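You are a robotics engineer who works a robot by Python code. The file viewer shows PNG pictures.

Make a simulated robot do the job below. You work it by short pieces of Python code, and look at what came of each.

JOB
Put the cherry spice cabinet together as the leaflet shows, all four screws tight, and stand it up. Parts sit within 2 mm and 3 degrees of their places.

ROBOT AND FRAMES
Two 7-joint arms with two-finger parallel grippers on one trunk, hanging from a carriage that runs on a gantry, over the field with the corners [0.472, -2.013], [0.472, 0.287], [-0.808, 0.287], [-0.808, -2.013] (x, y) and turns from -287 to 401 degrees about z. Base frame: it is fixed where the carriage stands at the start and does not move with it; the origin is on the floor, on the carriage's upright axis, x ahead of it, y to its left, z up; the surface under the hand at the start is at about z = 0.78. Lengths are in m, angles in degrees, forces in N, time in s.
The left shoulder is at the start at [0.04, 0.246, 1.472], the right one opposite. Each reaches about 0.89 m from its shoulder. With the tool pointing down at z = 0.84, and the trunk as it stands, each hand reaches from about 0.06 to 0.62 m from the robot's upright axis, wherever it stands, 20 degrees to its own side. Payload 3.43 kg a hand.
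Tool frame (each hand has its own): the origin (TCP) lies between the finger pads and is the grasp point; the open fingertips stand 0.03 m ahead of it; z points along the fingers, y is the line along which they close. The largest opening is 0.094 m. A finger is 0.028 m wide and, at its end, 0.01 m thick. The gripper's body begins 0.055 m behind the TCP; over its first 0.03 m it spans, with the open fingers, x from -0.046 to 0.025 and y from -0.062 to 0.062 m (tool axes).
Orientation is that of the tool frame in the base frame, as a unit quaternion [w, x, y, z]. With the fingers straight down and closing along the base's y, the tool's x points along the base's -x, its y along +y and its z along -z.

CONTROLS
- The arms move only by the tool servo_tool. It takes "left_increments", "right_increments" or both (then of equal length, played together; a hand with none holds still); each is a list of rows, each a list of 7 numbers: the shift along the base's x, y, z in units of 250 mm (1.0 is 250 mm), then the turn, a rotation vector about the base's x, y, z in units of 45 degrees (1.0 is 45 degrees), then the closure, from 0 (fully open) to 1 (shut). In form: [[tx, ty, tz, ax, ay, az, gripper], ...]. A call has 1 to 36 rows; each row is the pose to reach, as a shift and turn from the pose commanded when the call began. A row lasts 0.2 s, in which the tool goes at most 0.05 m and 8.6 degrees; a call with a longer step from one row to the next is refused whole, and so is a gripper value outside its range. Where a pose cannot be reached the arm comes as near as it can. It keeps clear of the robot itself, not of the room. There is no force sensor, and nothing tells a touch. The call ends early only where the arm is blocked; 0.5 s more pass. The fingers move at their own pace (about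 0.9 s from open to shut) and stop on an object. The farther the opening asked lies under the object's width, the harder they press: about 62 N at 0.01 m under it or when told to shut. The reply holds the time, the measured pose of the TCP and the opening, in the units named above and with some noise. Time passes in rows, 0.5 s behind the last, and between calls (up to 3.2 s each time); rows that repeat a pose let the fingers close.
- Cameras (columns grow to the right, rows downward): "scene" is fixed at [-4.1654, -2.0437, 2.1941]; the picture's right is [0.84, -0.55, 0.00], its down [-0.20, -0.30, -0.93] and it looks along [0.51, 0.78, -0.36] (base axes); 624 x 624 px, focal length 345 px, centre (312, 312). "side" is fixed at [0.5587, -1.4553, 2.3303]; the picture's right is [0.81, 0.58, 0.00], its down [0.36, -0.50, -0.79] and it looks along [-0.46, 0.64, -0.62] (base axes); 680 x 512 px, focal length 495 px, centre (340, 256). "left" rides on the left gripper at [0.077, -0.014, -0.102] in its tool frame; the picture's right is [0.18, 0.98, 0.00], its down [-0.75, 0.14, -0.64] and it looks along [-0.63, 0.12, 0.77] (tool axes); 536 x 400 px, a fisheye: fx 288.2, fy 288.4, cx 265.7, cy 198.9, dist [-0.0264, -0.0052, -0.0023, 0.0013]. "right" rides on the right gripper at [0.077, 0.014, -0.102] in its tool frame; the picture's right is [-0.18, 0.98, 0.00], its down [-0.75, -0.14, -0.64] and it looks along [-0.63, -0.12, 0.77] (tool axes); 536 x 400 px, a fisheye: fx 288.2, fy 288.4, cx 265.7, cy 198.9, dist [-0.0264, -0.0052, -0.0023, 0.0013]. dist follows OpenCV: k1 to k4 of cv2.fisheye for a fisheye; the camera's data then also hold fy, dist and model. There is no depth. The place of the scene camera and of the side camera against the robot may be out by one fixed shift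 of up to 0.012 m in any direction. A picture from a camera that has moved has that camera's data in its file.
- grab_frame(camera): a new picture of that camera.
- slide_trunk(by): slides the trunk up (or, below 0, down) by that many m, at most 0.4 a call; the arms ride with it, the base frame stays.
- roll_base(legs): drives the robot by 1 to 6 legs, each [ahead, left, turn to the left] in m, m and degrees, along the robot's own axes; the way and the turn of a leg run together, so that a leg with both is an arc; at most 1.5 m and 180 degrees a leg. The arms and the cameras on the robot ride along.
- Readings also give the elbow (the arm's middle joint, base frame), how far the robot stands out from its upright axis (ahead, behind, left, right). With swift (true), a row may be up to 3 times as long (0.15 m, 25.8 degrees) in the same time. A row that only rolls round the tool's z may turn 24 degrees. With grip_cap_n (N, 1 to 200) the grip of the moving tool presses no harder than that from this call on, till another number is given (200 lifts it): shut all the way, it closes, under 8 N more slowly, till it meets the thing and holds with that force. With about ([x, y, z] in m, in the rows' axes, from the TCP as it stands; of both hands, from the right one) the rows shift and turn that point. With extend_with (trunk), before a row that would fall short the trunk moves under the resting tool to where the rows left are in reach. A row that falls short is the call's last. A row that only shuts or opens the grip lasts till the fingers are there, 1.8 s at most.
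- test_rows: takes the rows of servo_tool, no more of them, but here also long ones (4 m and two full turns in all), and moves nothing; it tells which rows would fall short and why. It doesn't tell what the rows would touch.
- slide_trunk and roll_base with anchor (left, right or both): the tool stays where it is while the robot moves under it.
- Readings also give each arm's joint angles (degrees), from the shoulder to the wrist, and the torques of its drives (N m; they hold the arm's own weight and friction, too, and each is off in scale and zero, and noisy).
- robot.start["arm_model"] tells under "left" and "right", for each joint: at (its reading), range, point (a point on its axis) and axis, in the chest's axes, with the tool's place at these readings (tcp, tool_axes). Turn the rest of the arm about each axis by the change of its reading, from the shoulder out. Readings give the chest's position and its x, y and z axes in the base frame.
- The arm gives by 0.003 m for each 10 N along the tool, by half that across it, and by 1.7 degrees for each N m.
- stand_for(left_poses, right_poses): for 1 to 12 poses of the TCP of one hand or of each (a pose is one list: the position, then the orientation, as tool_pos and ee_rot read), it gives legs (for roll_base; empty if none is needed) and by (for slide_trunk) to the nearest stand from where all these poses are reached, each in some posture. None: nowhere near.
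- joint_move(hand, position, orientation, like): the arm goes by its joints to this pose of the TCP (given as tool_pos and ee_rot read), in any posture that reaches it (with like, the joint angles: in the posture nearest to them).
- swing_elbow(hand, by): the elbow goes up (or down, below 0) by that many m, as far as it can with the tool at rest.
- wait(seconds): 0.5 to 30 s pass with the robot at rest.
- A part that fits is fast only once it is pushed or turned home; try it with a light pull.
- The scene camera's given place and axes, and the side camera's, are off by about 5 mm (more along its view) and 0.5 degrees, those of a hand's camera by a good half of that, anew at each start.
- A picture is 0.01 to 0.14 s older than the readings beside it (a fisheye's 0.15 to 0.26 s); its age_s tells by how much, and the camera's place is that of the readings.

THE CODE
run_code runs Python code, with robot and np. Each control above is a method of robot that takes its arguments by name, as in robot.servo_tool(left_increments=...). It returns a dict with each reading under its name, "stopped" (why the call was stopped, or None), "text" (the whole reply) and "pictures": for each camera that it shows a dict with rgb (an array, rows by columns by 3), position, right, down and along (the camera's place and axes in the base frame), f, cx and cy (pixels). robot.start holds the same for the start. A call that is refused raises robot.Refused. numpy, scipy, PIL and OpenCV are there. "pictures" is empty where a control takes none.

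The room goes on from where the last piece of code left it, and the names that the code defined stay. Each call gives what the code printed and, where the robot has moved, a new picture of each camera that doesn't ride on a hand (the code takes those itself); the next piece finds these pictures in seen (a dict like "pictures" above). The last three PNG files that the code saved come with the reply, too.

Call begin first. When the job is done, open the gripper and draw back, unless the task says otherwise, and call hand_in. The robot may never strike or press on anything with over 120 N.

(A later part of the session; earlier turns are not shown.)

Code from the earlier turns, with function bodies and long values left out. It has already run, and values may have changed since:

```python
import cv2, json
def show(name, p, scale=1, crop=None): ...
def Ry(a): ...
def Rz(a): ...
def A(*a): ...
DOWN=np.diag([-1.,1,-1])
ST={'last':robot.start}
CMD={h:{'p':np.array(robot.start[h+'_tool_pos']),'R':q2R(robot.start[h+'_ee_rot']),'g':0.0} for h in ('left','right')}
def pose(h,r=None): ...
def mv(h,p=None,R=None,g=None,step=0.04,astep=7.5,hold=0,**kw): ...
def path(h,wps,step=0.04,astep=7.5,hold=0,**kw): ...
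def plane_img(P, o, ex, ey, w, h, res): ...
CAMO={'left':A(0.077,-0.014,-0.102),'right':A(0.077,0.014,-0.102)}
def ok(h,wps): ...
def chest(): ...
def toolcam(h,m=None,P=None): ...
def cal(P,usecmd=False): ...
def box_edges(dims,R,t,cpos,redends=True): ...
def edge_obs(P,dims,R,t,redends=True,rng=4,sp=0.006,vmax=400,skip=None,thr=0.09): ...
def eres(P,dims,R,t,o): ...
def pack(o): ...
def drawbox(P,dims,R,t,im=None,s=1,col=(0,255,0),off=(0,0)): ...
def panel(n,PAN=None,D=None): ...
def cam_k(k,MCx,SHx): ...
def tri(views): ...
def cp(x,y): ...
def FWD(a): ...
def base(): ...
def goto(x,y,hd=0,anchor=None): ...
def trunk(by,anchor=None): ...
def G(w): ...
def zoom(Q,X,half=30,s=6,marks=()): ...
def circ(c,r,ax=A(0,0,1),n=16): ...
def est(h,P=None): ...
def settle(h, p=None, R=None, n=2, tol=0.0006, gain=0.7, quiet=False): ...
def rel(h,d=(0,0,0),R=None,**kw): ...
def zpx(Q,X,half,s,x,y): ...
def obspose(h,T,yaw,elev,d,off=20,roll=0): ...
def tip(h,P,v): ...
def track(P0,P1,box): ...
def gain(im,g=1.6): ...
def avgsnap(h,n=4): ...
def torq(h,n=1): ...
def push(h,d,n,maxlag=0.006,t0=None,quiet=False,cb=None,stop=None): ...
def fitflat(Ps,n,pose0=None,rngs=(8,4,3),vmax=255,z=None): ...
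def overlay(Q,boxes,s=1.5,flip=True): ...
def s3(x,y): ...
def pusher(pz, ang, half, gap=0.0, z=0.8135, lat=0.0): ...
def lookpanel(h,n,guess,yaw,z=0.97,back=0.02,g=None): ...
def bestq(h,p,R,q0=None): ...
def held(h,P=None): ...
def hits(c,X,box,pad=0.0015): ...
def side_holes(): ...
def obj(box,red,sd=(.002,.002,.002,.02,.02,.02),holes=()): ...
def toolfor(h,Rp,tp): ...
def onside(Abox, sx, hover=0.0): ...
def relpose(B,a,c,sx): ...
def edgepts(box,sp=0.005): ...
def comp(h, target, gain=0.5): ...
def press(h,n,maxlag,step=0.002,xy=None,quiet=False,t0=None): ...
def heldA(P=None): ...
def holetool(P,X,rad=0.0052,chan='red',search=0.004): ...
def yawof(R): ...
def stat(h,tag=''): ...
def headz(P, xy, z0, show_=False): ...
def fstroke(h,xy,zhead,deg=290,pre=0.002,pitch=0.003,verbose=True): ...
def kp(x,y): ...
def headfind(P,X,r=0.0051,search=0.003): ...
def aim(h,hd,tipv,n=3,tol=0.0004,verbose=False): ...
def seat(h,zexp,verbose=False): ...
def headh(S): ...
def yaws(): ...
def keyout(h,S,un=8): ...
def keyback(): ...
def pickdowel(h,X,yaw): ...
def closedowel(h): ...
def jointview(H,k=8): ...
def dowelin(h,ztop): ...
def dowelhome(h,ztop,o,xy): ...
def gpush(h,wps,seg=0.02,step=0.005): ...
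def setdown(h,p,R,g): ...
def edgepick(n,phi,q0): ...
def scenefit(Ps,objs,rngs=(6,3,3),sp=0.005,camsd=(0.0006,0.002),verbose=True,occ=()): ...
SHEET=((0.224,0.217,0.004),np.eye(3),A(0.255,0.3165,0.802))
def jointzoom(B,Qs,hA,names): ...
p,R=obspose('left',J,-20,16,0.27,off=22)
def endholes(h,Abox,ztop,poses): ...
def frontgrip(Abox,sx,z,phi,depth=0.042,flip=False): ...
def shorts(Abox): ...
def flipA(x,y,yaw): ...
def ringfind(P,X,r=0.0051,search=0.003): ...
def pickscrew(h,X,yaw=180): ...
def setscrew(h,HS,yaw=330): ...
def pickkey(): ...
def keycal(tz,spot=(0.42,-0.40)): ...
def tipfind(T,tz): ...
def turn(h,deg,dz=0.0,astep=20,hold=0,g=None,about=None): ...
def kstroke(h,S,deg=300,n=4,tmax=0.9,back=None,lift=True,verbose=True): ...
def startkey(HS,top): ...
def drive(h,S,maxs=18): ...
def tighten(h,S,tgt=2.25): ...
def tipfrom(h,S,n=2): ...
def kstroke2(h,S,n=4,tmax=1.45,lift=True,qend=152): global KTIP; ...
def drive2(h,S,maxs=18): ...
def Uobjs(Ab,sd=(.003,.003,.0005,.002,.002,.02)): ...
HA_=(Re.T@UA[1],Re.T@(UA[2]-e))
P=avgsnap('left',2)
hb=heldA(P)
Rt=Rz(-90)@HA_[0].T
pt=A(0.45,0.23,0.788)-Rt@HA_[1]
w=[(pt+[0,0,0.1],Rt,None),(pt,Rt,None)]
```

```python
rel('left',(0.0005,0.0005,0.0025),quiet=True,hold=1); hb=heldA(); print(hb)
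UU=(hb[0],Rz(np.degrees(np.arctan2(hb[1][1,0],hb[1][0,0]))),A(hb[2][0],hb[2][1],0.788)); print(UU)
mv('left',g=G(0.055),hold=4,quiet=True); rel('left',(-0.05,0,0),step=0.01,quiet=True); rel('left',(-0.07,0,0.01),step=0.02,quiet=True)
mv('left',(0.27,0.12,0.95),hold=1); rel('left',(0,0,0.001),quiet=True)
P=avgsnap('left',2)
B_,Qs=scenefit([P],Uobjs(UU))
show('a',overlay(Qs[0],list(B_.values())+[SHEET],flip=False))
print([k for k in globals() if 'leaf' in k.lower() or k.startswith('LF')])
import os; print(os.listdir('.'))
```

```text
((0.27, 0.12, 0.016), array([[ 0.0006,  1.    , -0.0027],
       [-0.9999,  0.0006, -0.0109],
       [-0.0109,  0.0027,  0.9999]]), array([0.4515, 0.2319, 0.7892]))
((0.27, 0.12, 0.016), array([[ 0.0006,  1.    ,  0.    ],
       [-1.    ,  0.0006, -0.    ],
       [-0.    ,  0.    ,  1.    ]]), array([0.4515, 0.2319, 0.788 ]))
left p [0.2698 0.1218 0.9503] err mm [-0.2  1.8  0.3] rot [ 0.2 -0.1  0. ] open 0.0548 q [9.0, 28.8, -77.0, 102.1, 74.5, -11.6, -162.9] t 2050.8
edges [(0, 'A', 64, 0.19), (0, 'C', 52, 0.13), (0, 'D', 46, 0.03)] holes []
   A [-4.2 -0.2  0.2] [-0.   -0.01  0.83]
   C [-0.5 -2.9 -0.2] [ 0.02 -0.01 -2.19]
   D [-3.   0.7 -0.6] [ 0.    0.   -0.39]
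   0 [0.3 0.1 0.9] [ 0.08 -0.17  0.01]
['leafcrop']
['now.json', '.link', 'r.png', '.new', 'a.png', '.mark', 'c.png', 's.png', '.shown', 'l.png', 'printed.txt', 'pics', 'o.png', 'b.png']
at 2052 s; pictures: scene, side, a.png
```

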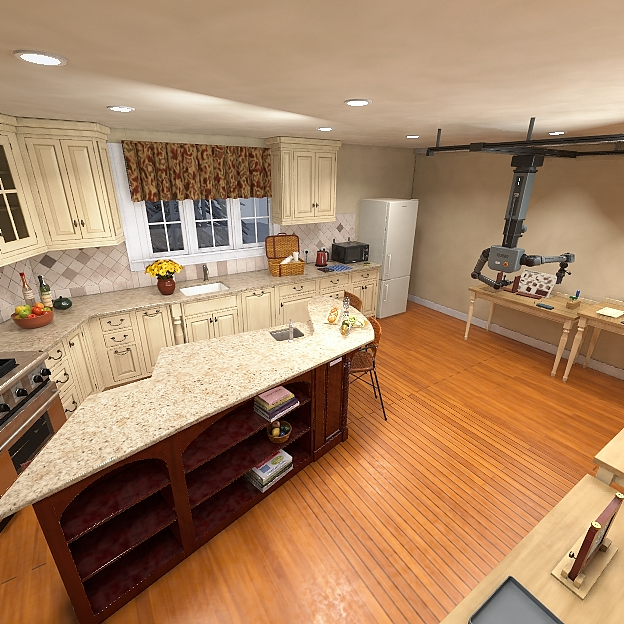

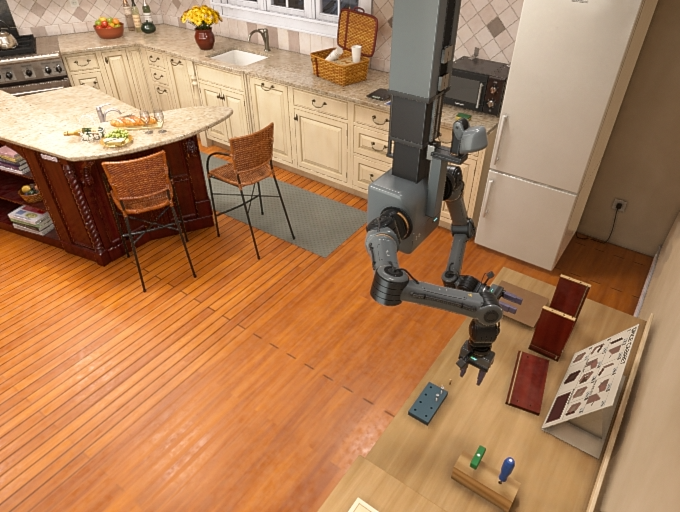

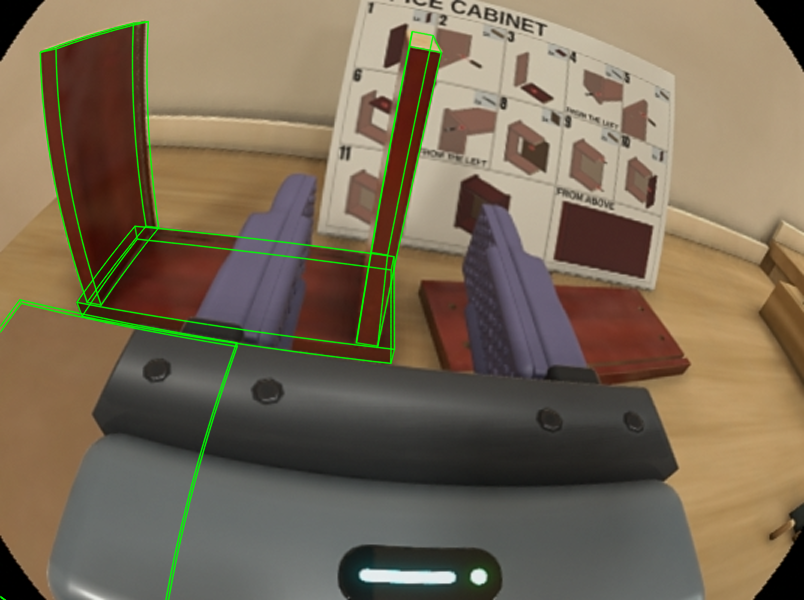

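```python
UU=(UU[0],UU[1],A(0.4495,0.2315,0.788))
goto(-0.43,0.22)
trunk(1.30-chest()[2])
p=A(0.0,0.3165,0.92)
w=[(p,FWD(360),None),(p,FWD(270),None),(p,FWD(180),None),(p,FWD(90),None),(A(0.03,0.3165,0.815),FWD(90),None)]
print(ok('left',w))
path('left',w,hold=1); rel('left',(0,0,0.001),quiet=True)
P=avgsnap('left',2); show('a',overlay(cal(P),[SHEET],2,flip=False))
```

```text
base [-0.4317  0.2223  0.    ] chest [-0.4309, 0.22, 1.3401] [('left', array([0.0113, 0.3434, 0.9513])), ('right', array([ 0.0509, -0.1819,  1.0807]))]
Traceback (most recent call last):
  File "code125", line 4, in <module>
    trunk(1.30-chest()[2])
               ~~~~~~~^^^
IndexError: tuple index out of range
at 2055 s; pictures: scene, side
```

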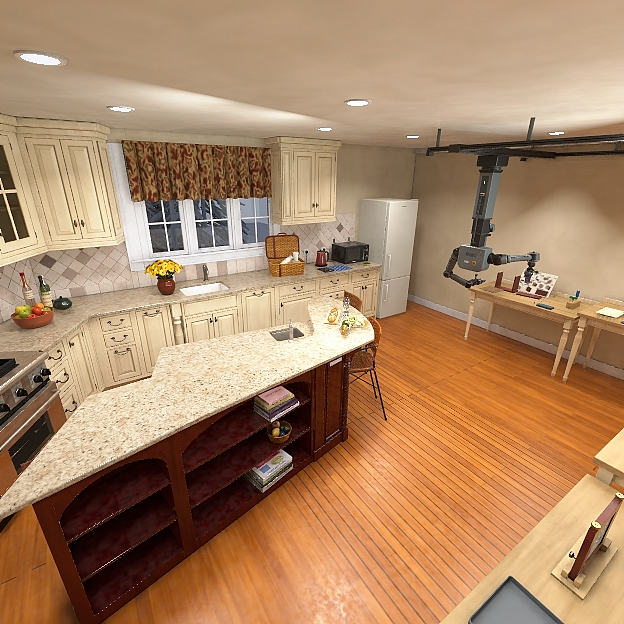

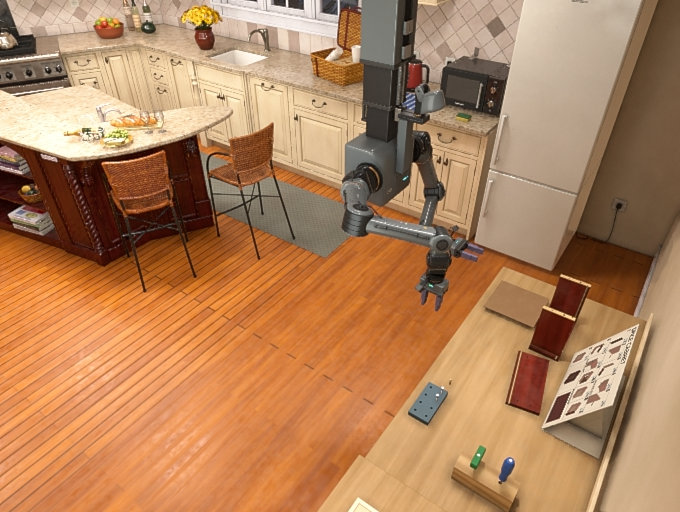

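```python
def chz(): return ST['last']['chest position'][2]
trunk(1.295-chz())
p=A(0.0,0.3165,0.90)
w=[(p,FWD(360),None),(p,FWD(270),None),(p,FWD(180),None),(p,FWD(90),None),(A(0.03,0.3165,0.815),FWD(90),None)]
assert ok('left',w)
path('left',w,hold=1); rel('left',(0,0,0.001),quiet=True)
P=avgsnap('left',2); show('a',overlay(cal(P),[SHEET],2,flip=False)); show('b',np.rot90(cv2.resize(P['rgb'],None,fx=2,fy=2,interpolation=cv2.INTER_CUBIC),1))
```

```text
chest [-0.4317, 0.2212, 1.2946] [('left', array([0.0116, 0.3431, 0.9054])), ('right', array([ 0.051 , -0.1818,  1.0356]))]
left p [0.0288 0.3166 0.8154] err mm [-1.2  0.1  0.4] rot [ 0.1 -0.   0.1] open 0.0548 q [-13.5, 2.3, -33.3, 84.2, 34.8, 18.2, 95.6] t 2065.4
at 2066 s; pictures: scene, side, a.png, b.png
```

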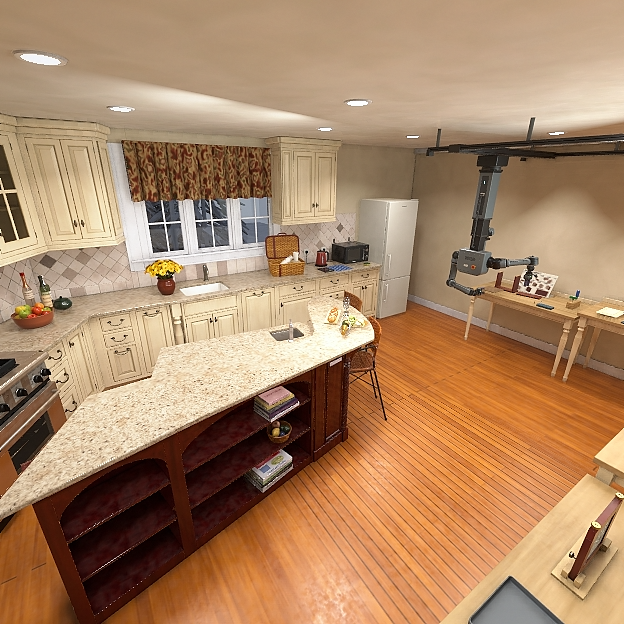

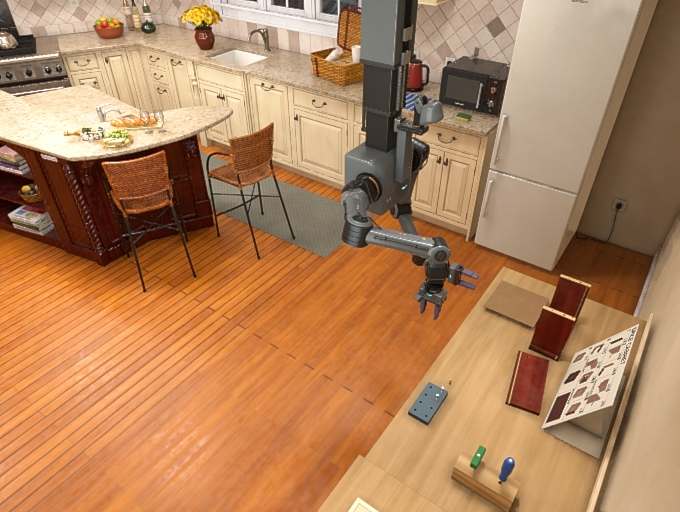

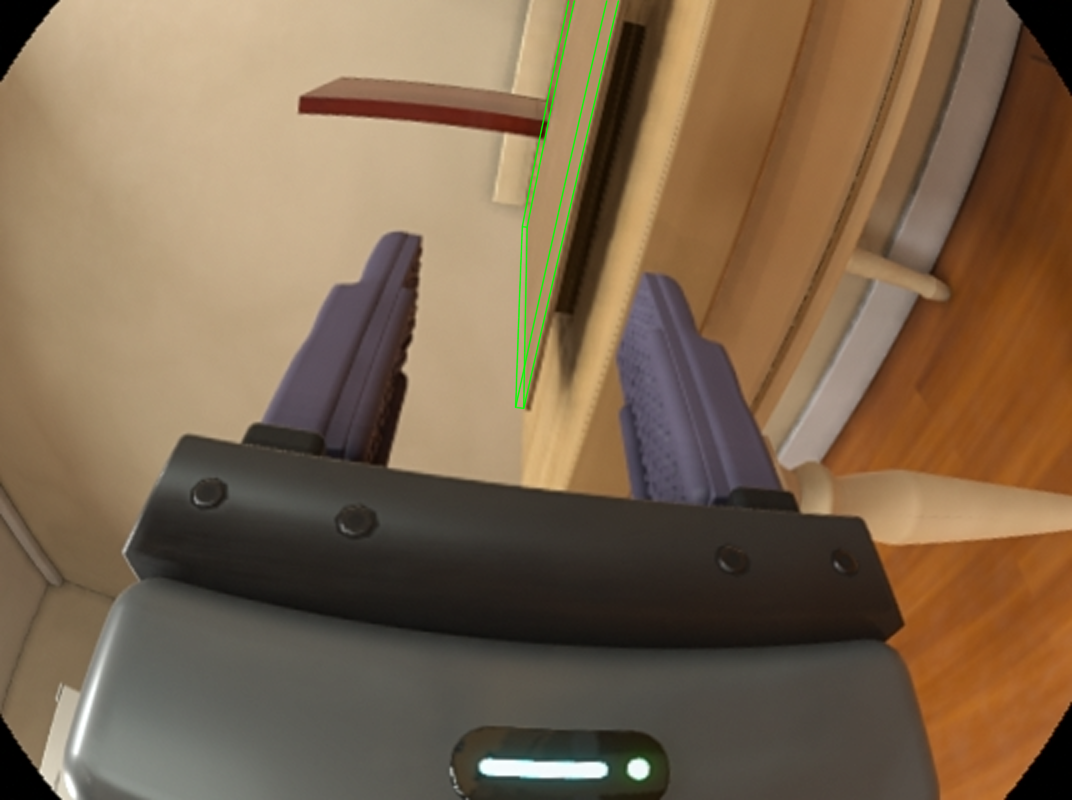

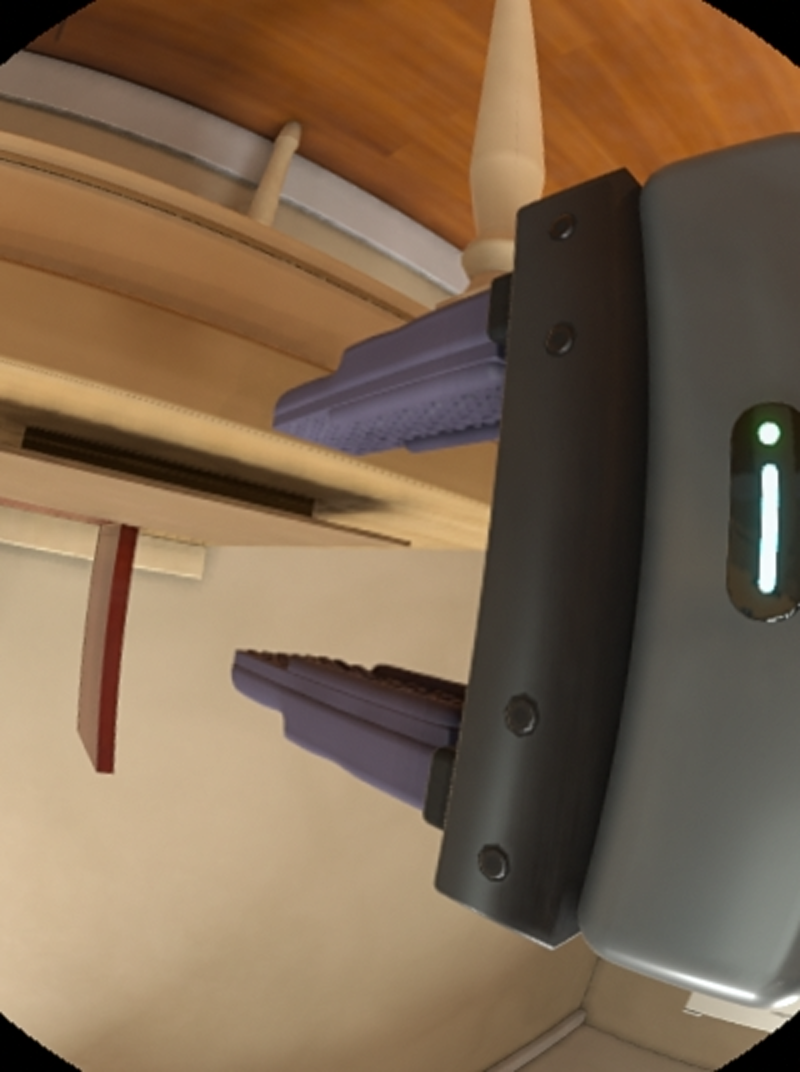

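```python
VS=[P]
for p in [(0.03,0.3165,0.778),(0.05,0.40,0.80),(0.05,0.24,0.80),(0.05,0.3165,0.89)]:
    mv('left',p,hold=1,quiet=True); rel('left',(0,0,0.001),quiet=True); VS.append(avgsnap('left',2))
def frontimg(Q,x,y0,y1,z0,z1,res=0.00025):
    im=plane_img(Q,A(x,y1,z1),A(0,-1,0),A(0,0,-1),y1-y0,z1-z0,res).copy()
    for z in np.arange(np.ceil(z0/0.01),np.floor(z1/0.01)+1)*0.01:
        r=int(round((z1-z)/res)); cv2.line(im,(0,r),(14,r),(0,255,255),1); cv2.putText(im,'%.2f'%z,(16,r+3),0,0.35,(0,255,255),1)
    for y in np.arange(np.ceil(y0/0.02),np.floor(y1/0.02)+1)*0.02:
        c=int(round((y1-y)/res)); cv2.line(im,(c,0),(c,8),(0,255,255),1); cv2.putText(im,'%.2f'%y,(c-14,20),0,0.35,(0,255,255),1)
    return im
show('a',np.vstack([gain(frontimg(cal(V),0.144,0.17,0.46,0.768,0.82)) if False else frontimg(cal(V),0.144,0.17,0.46,0.768,0.82) for V in VS]))
for V in VS: print(cal(V)['position'])
```

```text
[-0.0707  0.241   0.8293]
[-0.0701  0.2411  0.7909]
[-0.0509  0.3257  0.811 ]
[-0.0506  0.1669  0.8126]
[-0.0507  0.2431  0.9019]
at 2075 s; pictures: scene, side, a.png
```

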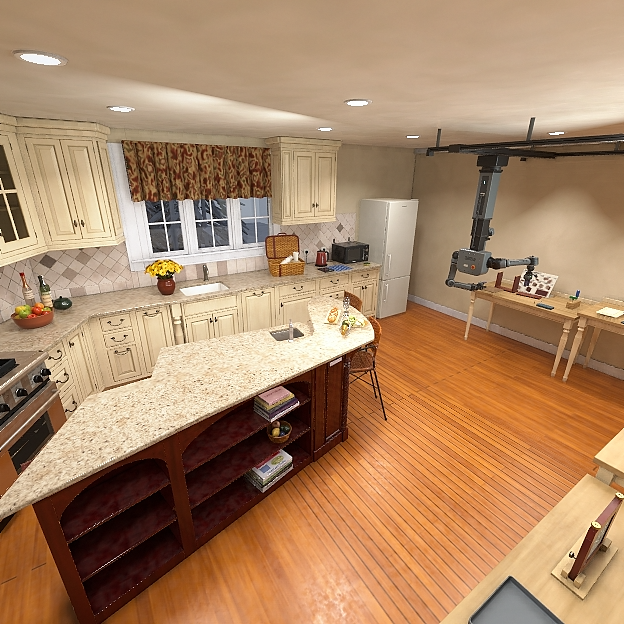

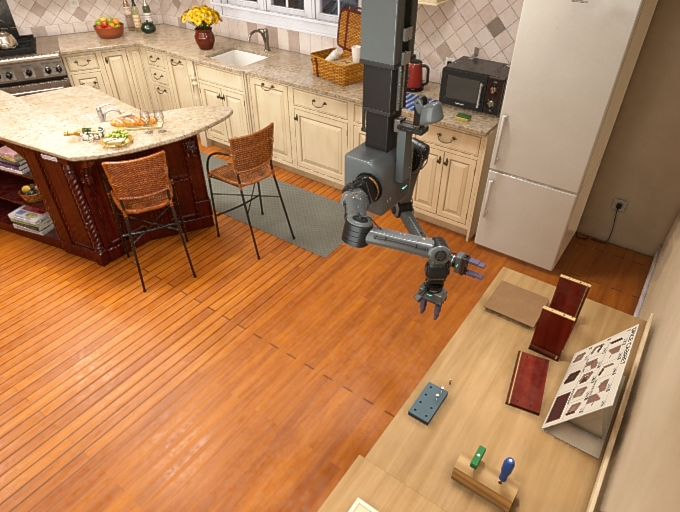

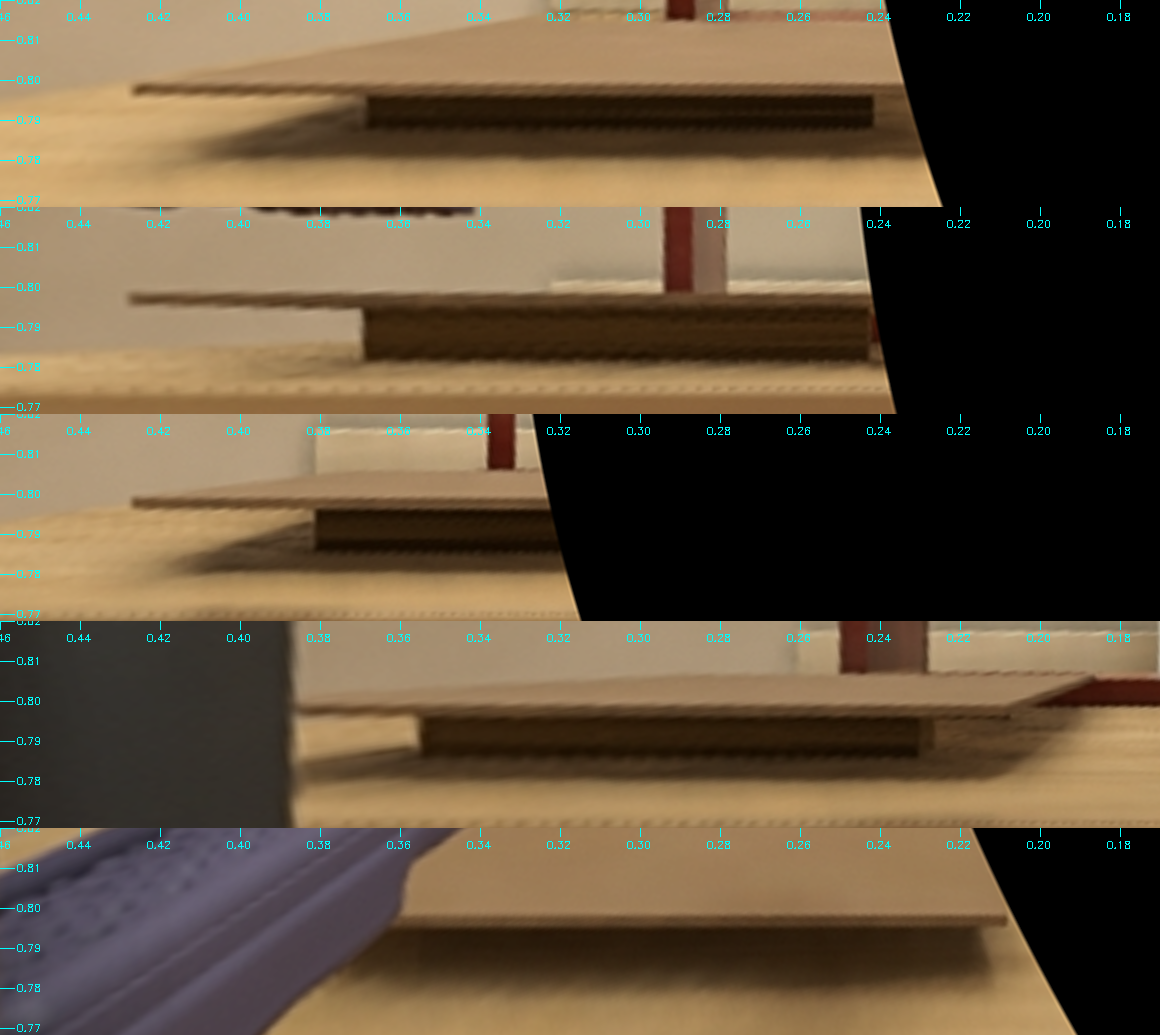

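```python
Qt=toolcam(VS[1]) if toolcam.__code__.co_argcount==1 else None
ims=[]
e,Re=est('left',VS[4]); Q=cal(VS[4])
for xx in (0.014,0.007,0.0):
    res=0.00025
    im=plane_img(Q,e+Re@A(xx,-0.06,0.04),Re[:,1],-Re[:,2],0.12,0.1,res).copy()
    for z in np.arange(-0.05,0.041,0.01):
        r=int(round((0.04-z)/res)); cv2.putText(im,'%d'%round(z*1000),(2,r+3),0,0.35,(0,255,255),1)
        for y in np.arange(-0.05,0.051,0.01): cv2.drawMarker(im,(int(round((y+0.06)/res)),r),(0,255,255),cv2.MARKER_CROSS,5,1)
    ims.append(im)
show('a',np.hstack(ims)); print(ST['last']['left_opening'])
```

```text
0.0548
at 2075 s; pictures: a.png
```

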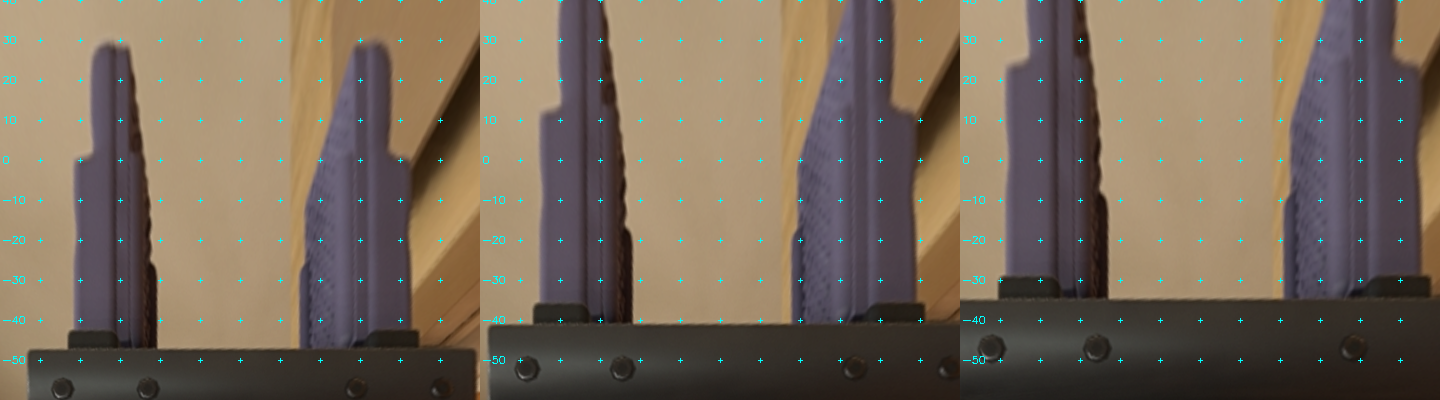

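```python
mv('left',g=1,hold=4); mv('left',g=G(0.022),hold=3)
def sheetpose(tilt,xin,hpad,op,y=0.3175):
    # tilt: nose down; xin: how far the tips are past the sheet's edge; hpad: lower pad's height at tool z=0
    R=Ry(tilt)@FWD(90); z=R[:,2]; up=np.cross(z,A(0,1,0)); up*=np.sign(up[2])
    c=A(0.1445+xin-0.03*z[0],y,hpad)
    return c+up*op/2,R
p0,R0=sheetpose(10,-0.03,0.805,0.022); p1,_=sheetpose(10,-0.006,0.7985,0.022); p2,_=sheetpose(10,0.026,0.7985,0.022)
print(p0,p1,p2,R0[:,2]); print(ok('left',[(p0,R0,None),(p1,R0,None),(p2,R0,None)]))
print(CAMO['left'], FWD(90))
```

```text
left p [0.0496 0.3175 0.8907] err mm [-0.4  1.  -0.3] rot [ 0.  -0.1  0.1] open 0.0001 q [-13.5, 4.6, -34.2, 98.0, 34.5, 6.9, 90.2] t 2077.0
left p [0.0496 0.3174 0.8906] err mm [-0.4  0.9 -0.4] rot [ 0.  -0.1  0.1] open 0.0218 q [-13.5, 4.6, -34.2, 98.0, 34.5, 6.9, 90.2] t 2078.6
[0.0869 0.3175 0.8158] [0.1109 0.3175 0.8093] [0.1429 0.3175 0.8093] [ 0.9848  0.     -0.1736]
True
[ 0.077 -0.014 -0.102] [[ 0.  0.  1.]
 [-1. -0.  0.]
 [ 0. -1.  0.]]
at 2079 s; pictures: scene, side
```

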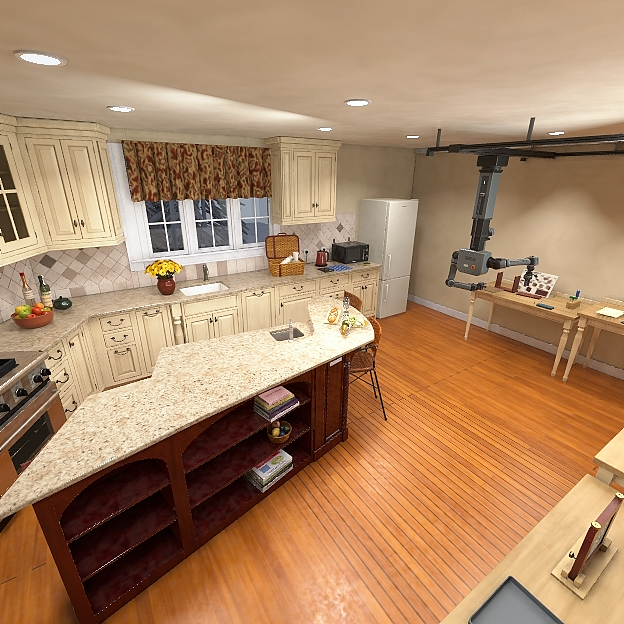

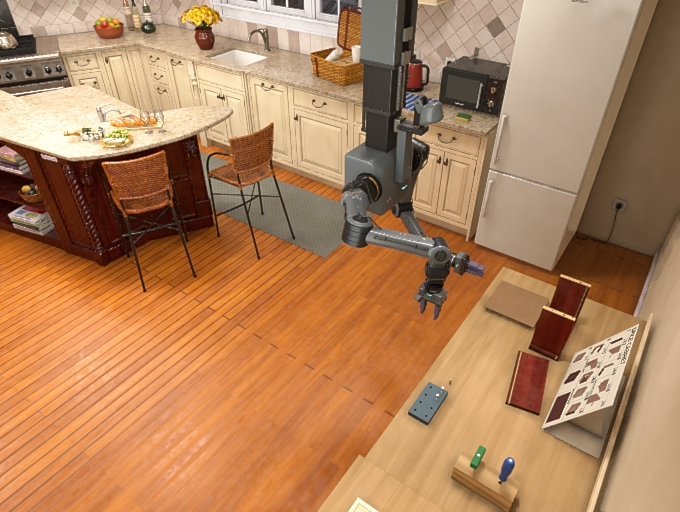

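```python
path('left',[(p0+[-0.02,0,0.02],R0,None),(p0,R0,None)],step=0.02,quiet=True); rel('left',(0.004,0,-0.002),quiet=True)
settle('left',p1+[-0.004,0,0.003],R0,n=1); settle('left',p1,R0,n=2)
P=avgsnap('left',2); e,Re=est('left',P); print(e)
SHEET=((0.223,0.218,0.003),np.eye(3),A(0.256,0.3175,0.7975))
im=overlay(cal(P),[SHEET],3,flip=False); show('a',np.rot90(im[100:900,400:1300],-1))
```

```text
settle left [15.5 -1.3 -2.1] [ 0.05 -0.27 -0.2 ]
  settle left [ 4.6  0.1 -1.7] [ 0.11 -0.26 -0.19]
  settle left [ 8.6  0.1 -4.7] [ 0.1  -0.25 -0.19]
  settle left [ 2.9  0.  -1.2] [-0.14  0.43  0.4 ]
  settle left [ 1.   0.6 -0.2] [ 0.39  0.14 -0.11]
[0.1098 0.3169 0.8095]
at 2085 s; pictures: scene, side, a.png
```

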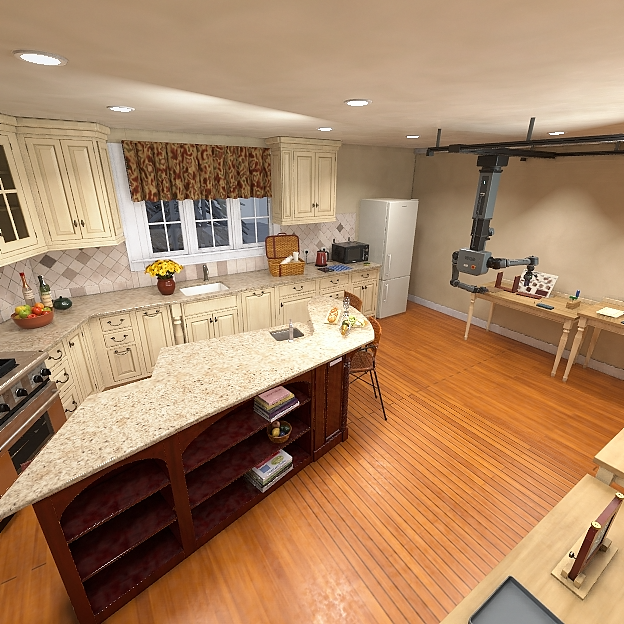

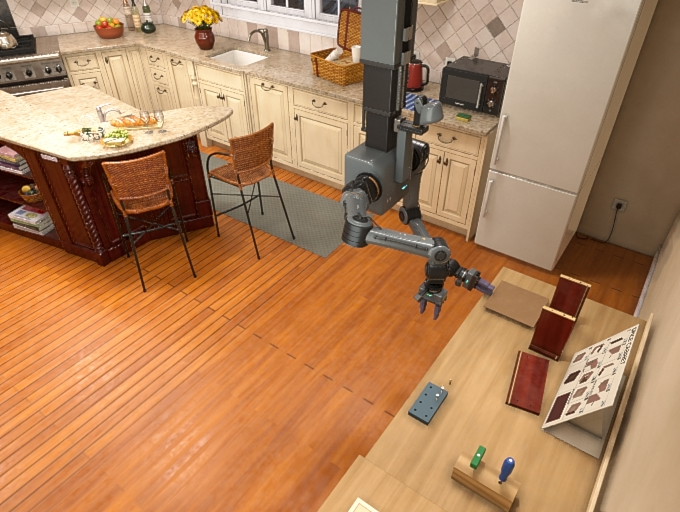

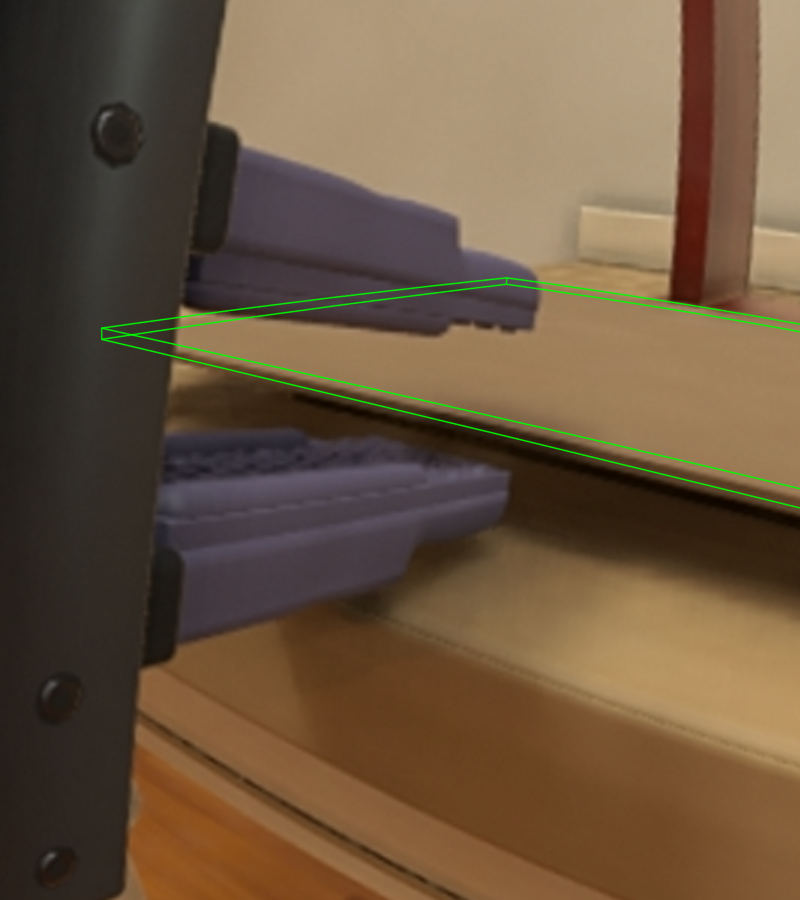

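```python
o=push('left',(0.008,0,0.0),4,maxlag=0.004)
P=avgsnap('left',2); e,Re=est('left',P); print(e)
im=overlay(cal(P),[SHEET],3,flip=False); show('a',np.rot90(im[100:900,400:1300],-1))
```

```text
0 cmd [0.1177 0.3167 0.8082] at [0.1179 0.3167 0.8092] lag -0.2 F [ 2. -1. -1.] rot [-0.4 -0.1  0.1] 
1 cmd [0.1257 0.3167 0.8082] at [0.1267 0.3171 0.8088] lag -1.0 F [ 0. -0.  1.] rot [-0.3 -0.1  0.1] 
2 cmd [0.1337 0.3167 0.8082] at [0.1353 0.3174 0.8074] lag -1.6 F [ 5. -2. -2.] rot [-0.3 -0.1  0.1] 
3 cmd [0.1417 0.3167 0.8082] at [0.1414 0.3172 0.8094] lag 0.3 F [3. 0. 1.] rot [-0.3 -0.   0.1] 
[0.1415 0.3173 0.8095]
at 2089 s; pictures: scene, side, a.png
```

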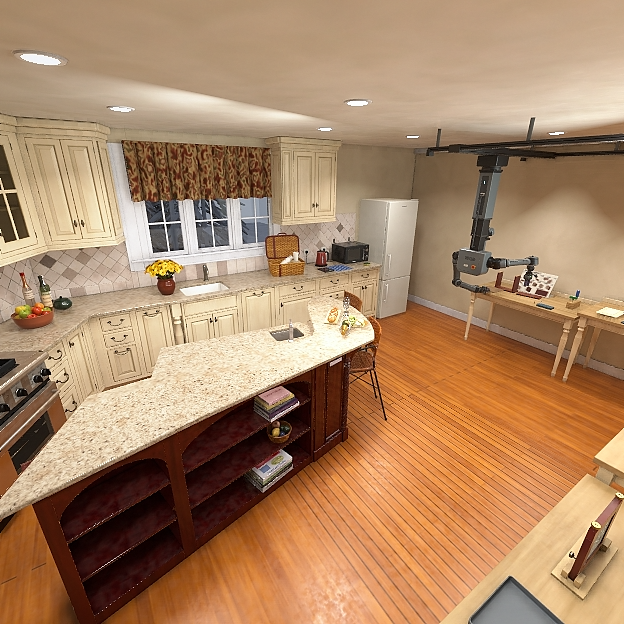

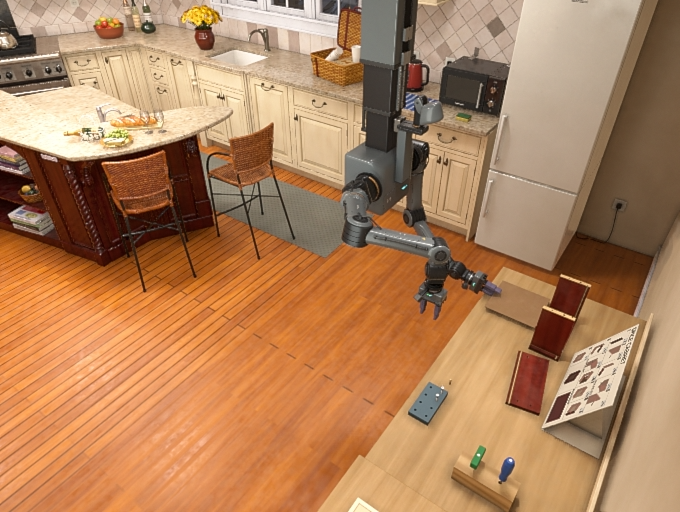

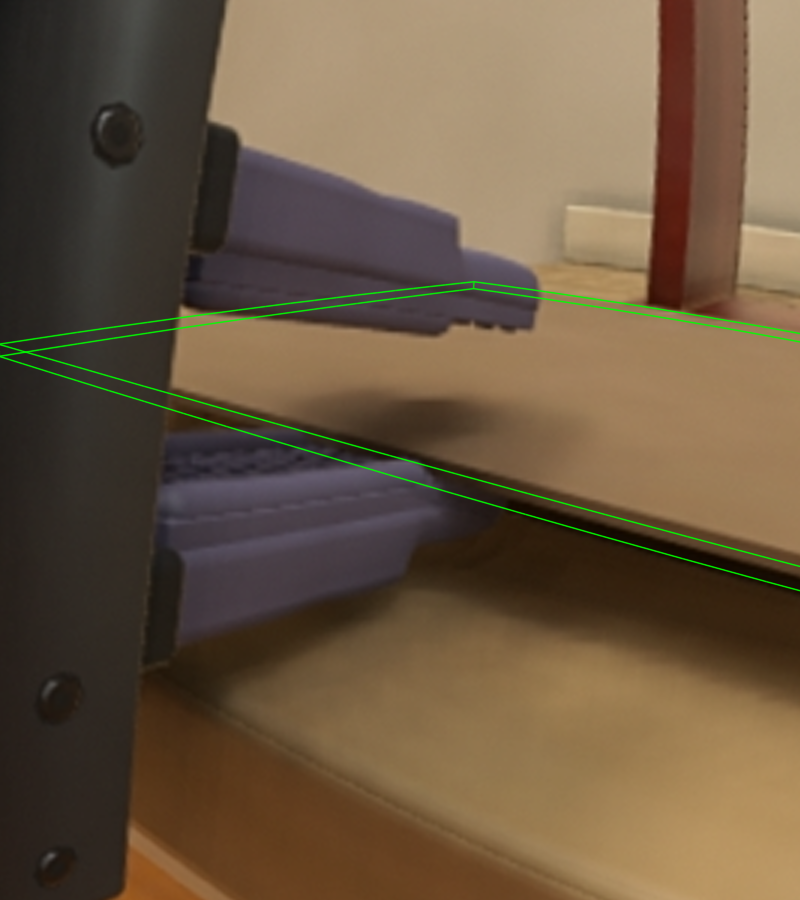

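```python
mv('left',CMD['left']['p']+[-0.0005,0,0.0005],Ry(3.2)@FWD(90),astep=2,hold=1,quiet=True)
mv('left',g=G(0.015),hold=2,quiet=True); mv('left',g=G(0.008),hold=2,quiet=True); mv('left',g=1,hold=4)
e0,Re0=est('left')
mv('left',CMD['left']['p']+[0,0,0.01],FWD(90),step=0.003,hold=1,quiet=True); rel('left',(0,0,0.03),step=0.006,hold=1)
P=avgsnap('left',2); e,Re=est('left',P)
SHr=(Re0.T@Ry(3),Re0.T@(A(0.1455+0.1115,0.3175,e0[2]-0.0061)-e0)); print(SHr); SHr[1][1]=0
def hsheet(h,P=None,S=None):
    e,Re=est(h,P); S=S or SHr; return SHEET[0],Re@S[0],e+Re@S[1]
im=overlay(cal(P),[hsheet('left',P)],2,flip=False); show('a',np.rot90(im,-1))
```

```text
left p [0.1402 0.317  0.8097] err mm [-1.   0.3  1. ] rot [-0.1  0.2  0.1] open 0.0021 q [2.1, -2.2, -28.3, 69.2, 29.2, 12.7, 97.6] t 2095.0
left p [0.1395 0.3162 0.8516] err mm [-1.7 -0.5  2.9] rot [-0.2  0.   0. ] open 0.0021 q [0.7, -0.3, -30.0, 76.9, 30.5, 10.5, 96.4] t 2097.6
(array([[ 0.0011, -1.    , -0.0013],
       [-0.0069,  0.0013, -1.    ],
       [ 1.    ,  0.0011, -0.0069]]), array([-0.0007, -0.0008,  0.1162]))
at 2098 s; pictures: scene, side, a.png
```

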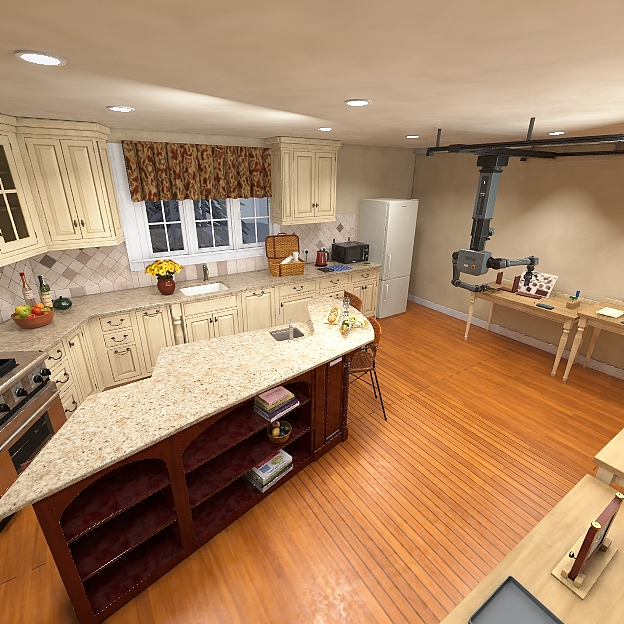

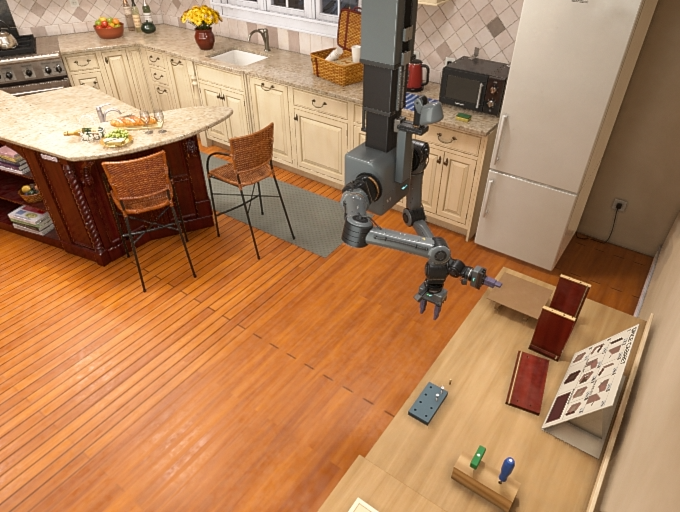

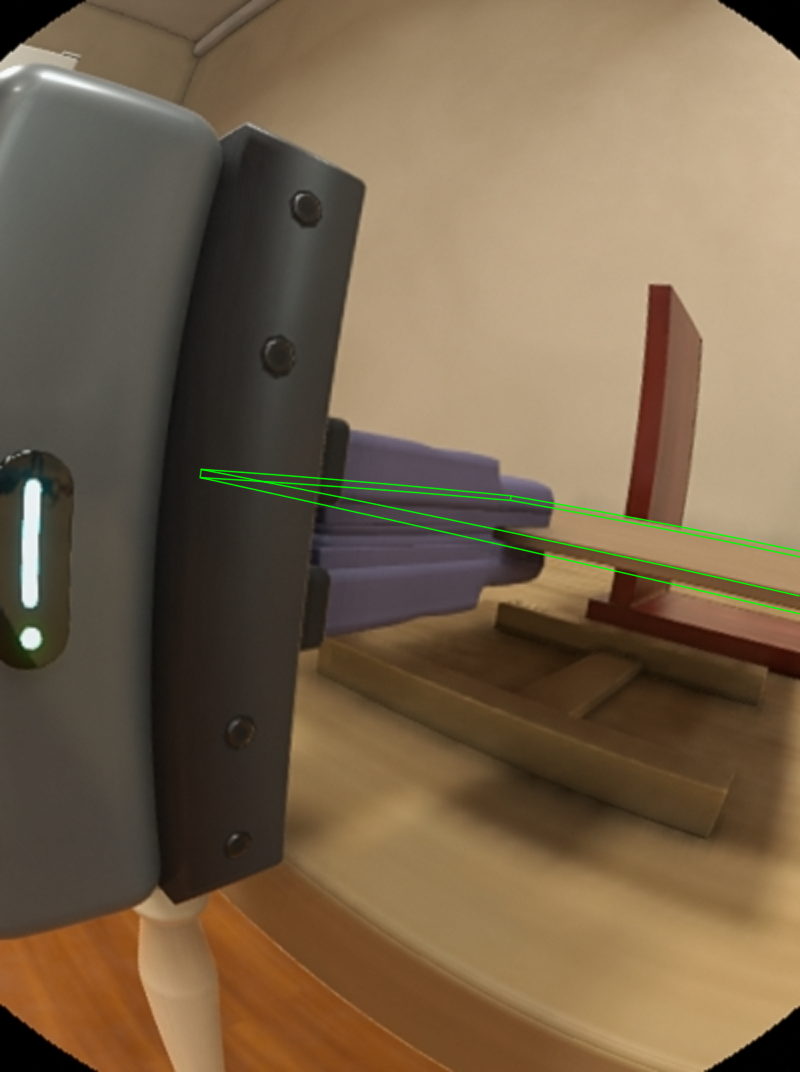

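```python
SHr=(FWD(90).T,A(0,0,0.1155))
mv('left',(0.03,0.30,0.90),step=0.02,hold=1,quiet=True)
trunk(1.405-chz())
ch=A(*ST['last']['chest position']); pl=ch+[0.44,-0.01,-0.44]; Rl=Rz(-30)@FWD(180)
print(pl,pose('right'))
w=[(pl+[0,0.04,0.03],Rz(-15)@FWD(135),None),(pl,Rl,None)]; print(ok('left',w))
cs=pl+Rl@SHr[1]; pr=cs+[0,0,0.109-0.035]; Rr=Rz(150)@DOWN
w2=[(pr+[0.0,-0.15,0.12],Rz(120)@DOWN,G(0.04)),(pr+[0,0,0.10],Rr,None),(pr,Rr,None)]; print(pr,ok('right',w2))
```

```text
chest [-0.4314, 0.2215, 1.4026] [('left', array([0.0288, 0.3   , 1.0096])), ('right', array([ 0.0508, -0.1824,  1.1443]))]
[0.0086 0.2115 0.9626] (array([ 0.0508, -0.1824,  1.1443]), array([[ 0.    , -1.    ,  0.    ],
       [-1.    ,  0.    , -0.0028],
       [ 0.0028,  0.    , -1.    ]]))
True
[0.1086 0.1537 1.0366] True
at 2102 s; pictures: scene, side
```

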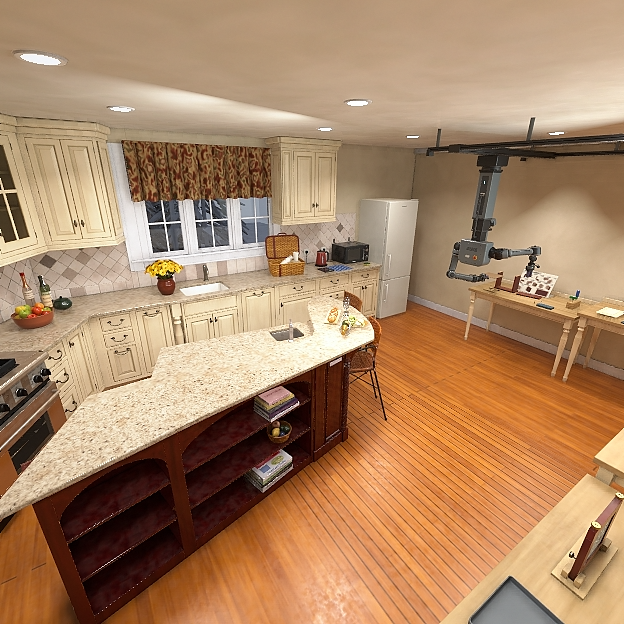

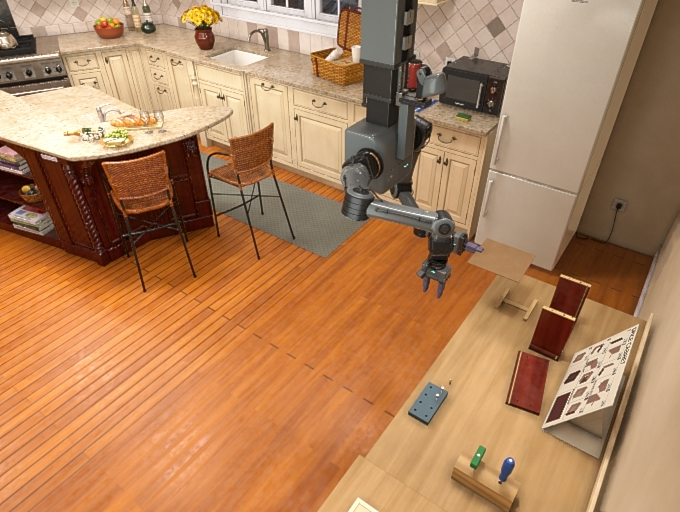

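```python
path('left',w,step=0.02,astep=5,hold=1); rel('left',(0,0,0.001),quiet=True); settle('left',pl,Rl,n=2)
p,R=obspose('right',cs,75,35,0.36,off=20); print(p,R[:,2])
w3=[(p,R,G(0.04))]; print(ok('right',w3))
```

```text
left p [0.0108 0.2119 0.9628] err mm [2.2 0.4 0.2] rot [ 0.  -0.2 -0.1] open 0.0021 q [2.0, 21.2, -60.9, 91.5, 31.9, 7.7, 18.5] t 2107.0
  settle left [-2.   0.7  0.3] [-0.02  0.14 -0.06]
  settle left [ 0.1  0.1 -0.4] [-0.02  0.16 -0.03]
[ 0.0498 -0.0089  1.129 ] [ 0.1485  0.554  -0.8192]
True
at 2109 s; pictures: scene, side
```

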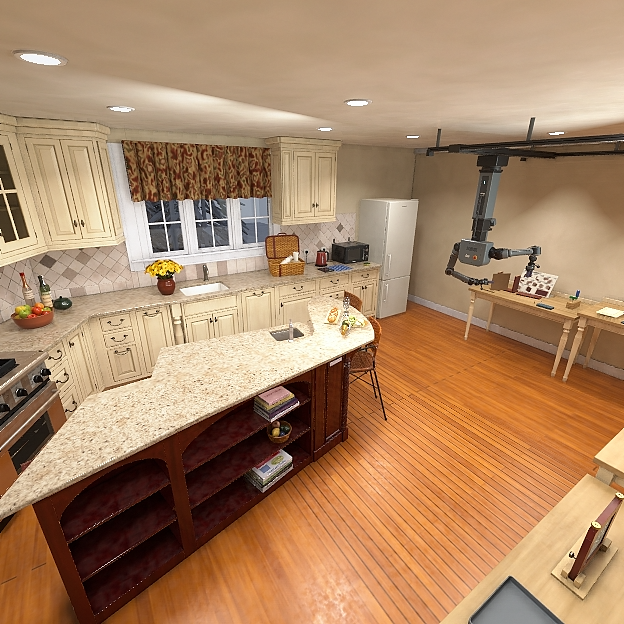

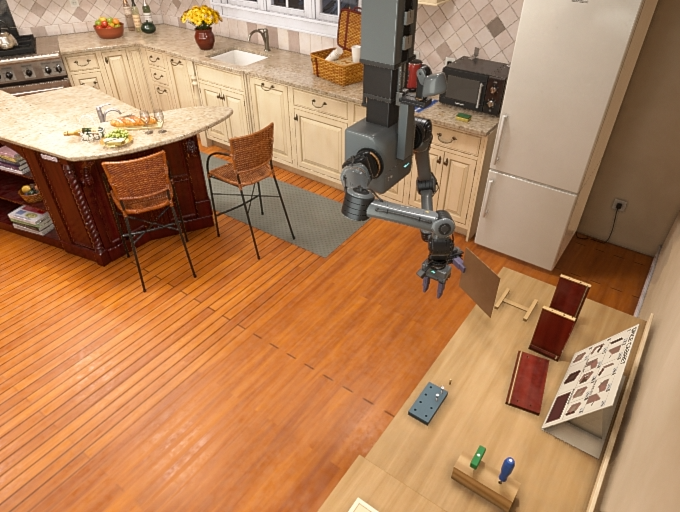

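```python
path('right',w3,hold=1); rel('right',(0,0,0.001),quiet=True); V1=avgsnap('right',3)
p,R=obspose('right',cs,62,20,0.30,off=20); w4=[(p,R,None)]; print(p); 
V2=None
if ok('right',w4): path('right',w4,hold=1); rel('right',(0,0,0.001),quiet=True); V2=avgsnap('right',3)
SB=hsheet('left',avgsnap('left',2))
def faceimg(Q,b,res=0.0004,m=0.02):
    d,R,t=b; return plane_img(Q,t-R[:,0]*(d[0]/2+m)+R[:,1]*(d[1]/2+m),R[:,0],-R[:,1],d[0]+2*m,d[1]+2*m,res).copy()
ims=[]
for V in (V1,V2):
    if V is None: continue
    im=faceimg(cal(V),SB); cv2.rectangle(im,(50,50),(50+int(round(0.223/0.0004)),50+int(round(0.218/0.0004))),(0,255,0),1); ims.append(im)
show('a',np.hstack(ims)); show('b',np.hstack([overlay(cal(V),[SB],1.3) for V in (V1,V2) if V is not None]))
```

```text
right p [ 0.0503 -0.0084  1.1302] err mm [0.5 0.5 1.2] rot [-0.2 -0.1  0.1] open 0.0405 q [96.6, 64.8, -107.9, 110.7, -47.0, 15.0, 64.1] t 2110.4
[0.0279 0.023  1.0583]
right p [0.0272 0.0232 1.0584] err mm [-0.7  0.2  0.1] rot [-0.   0.1  0.1] open 0.0405 q [78.4, 69.5, -110.9, 115.7, -16.1, 3.1, 64.9] t 2112.6
at 2114 s; pictures: scene, side, a.png, b.png
```

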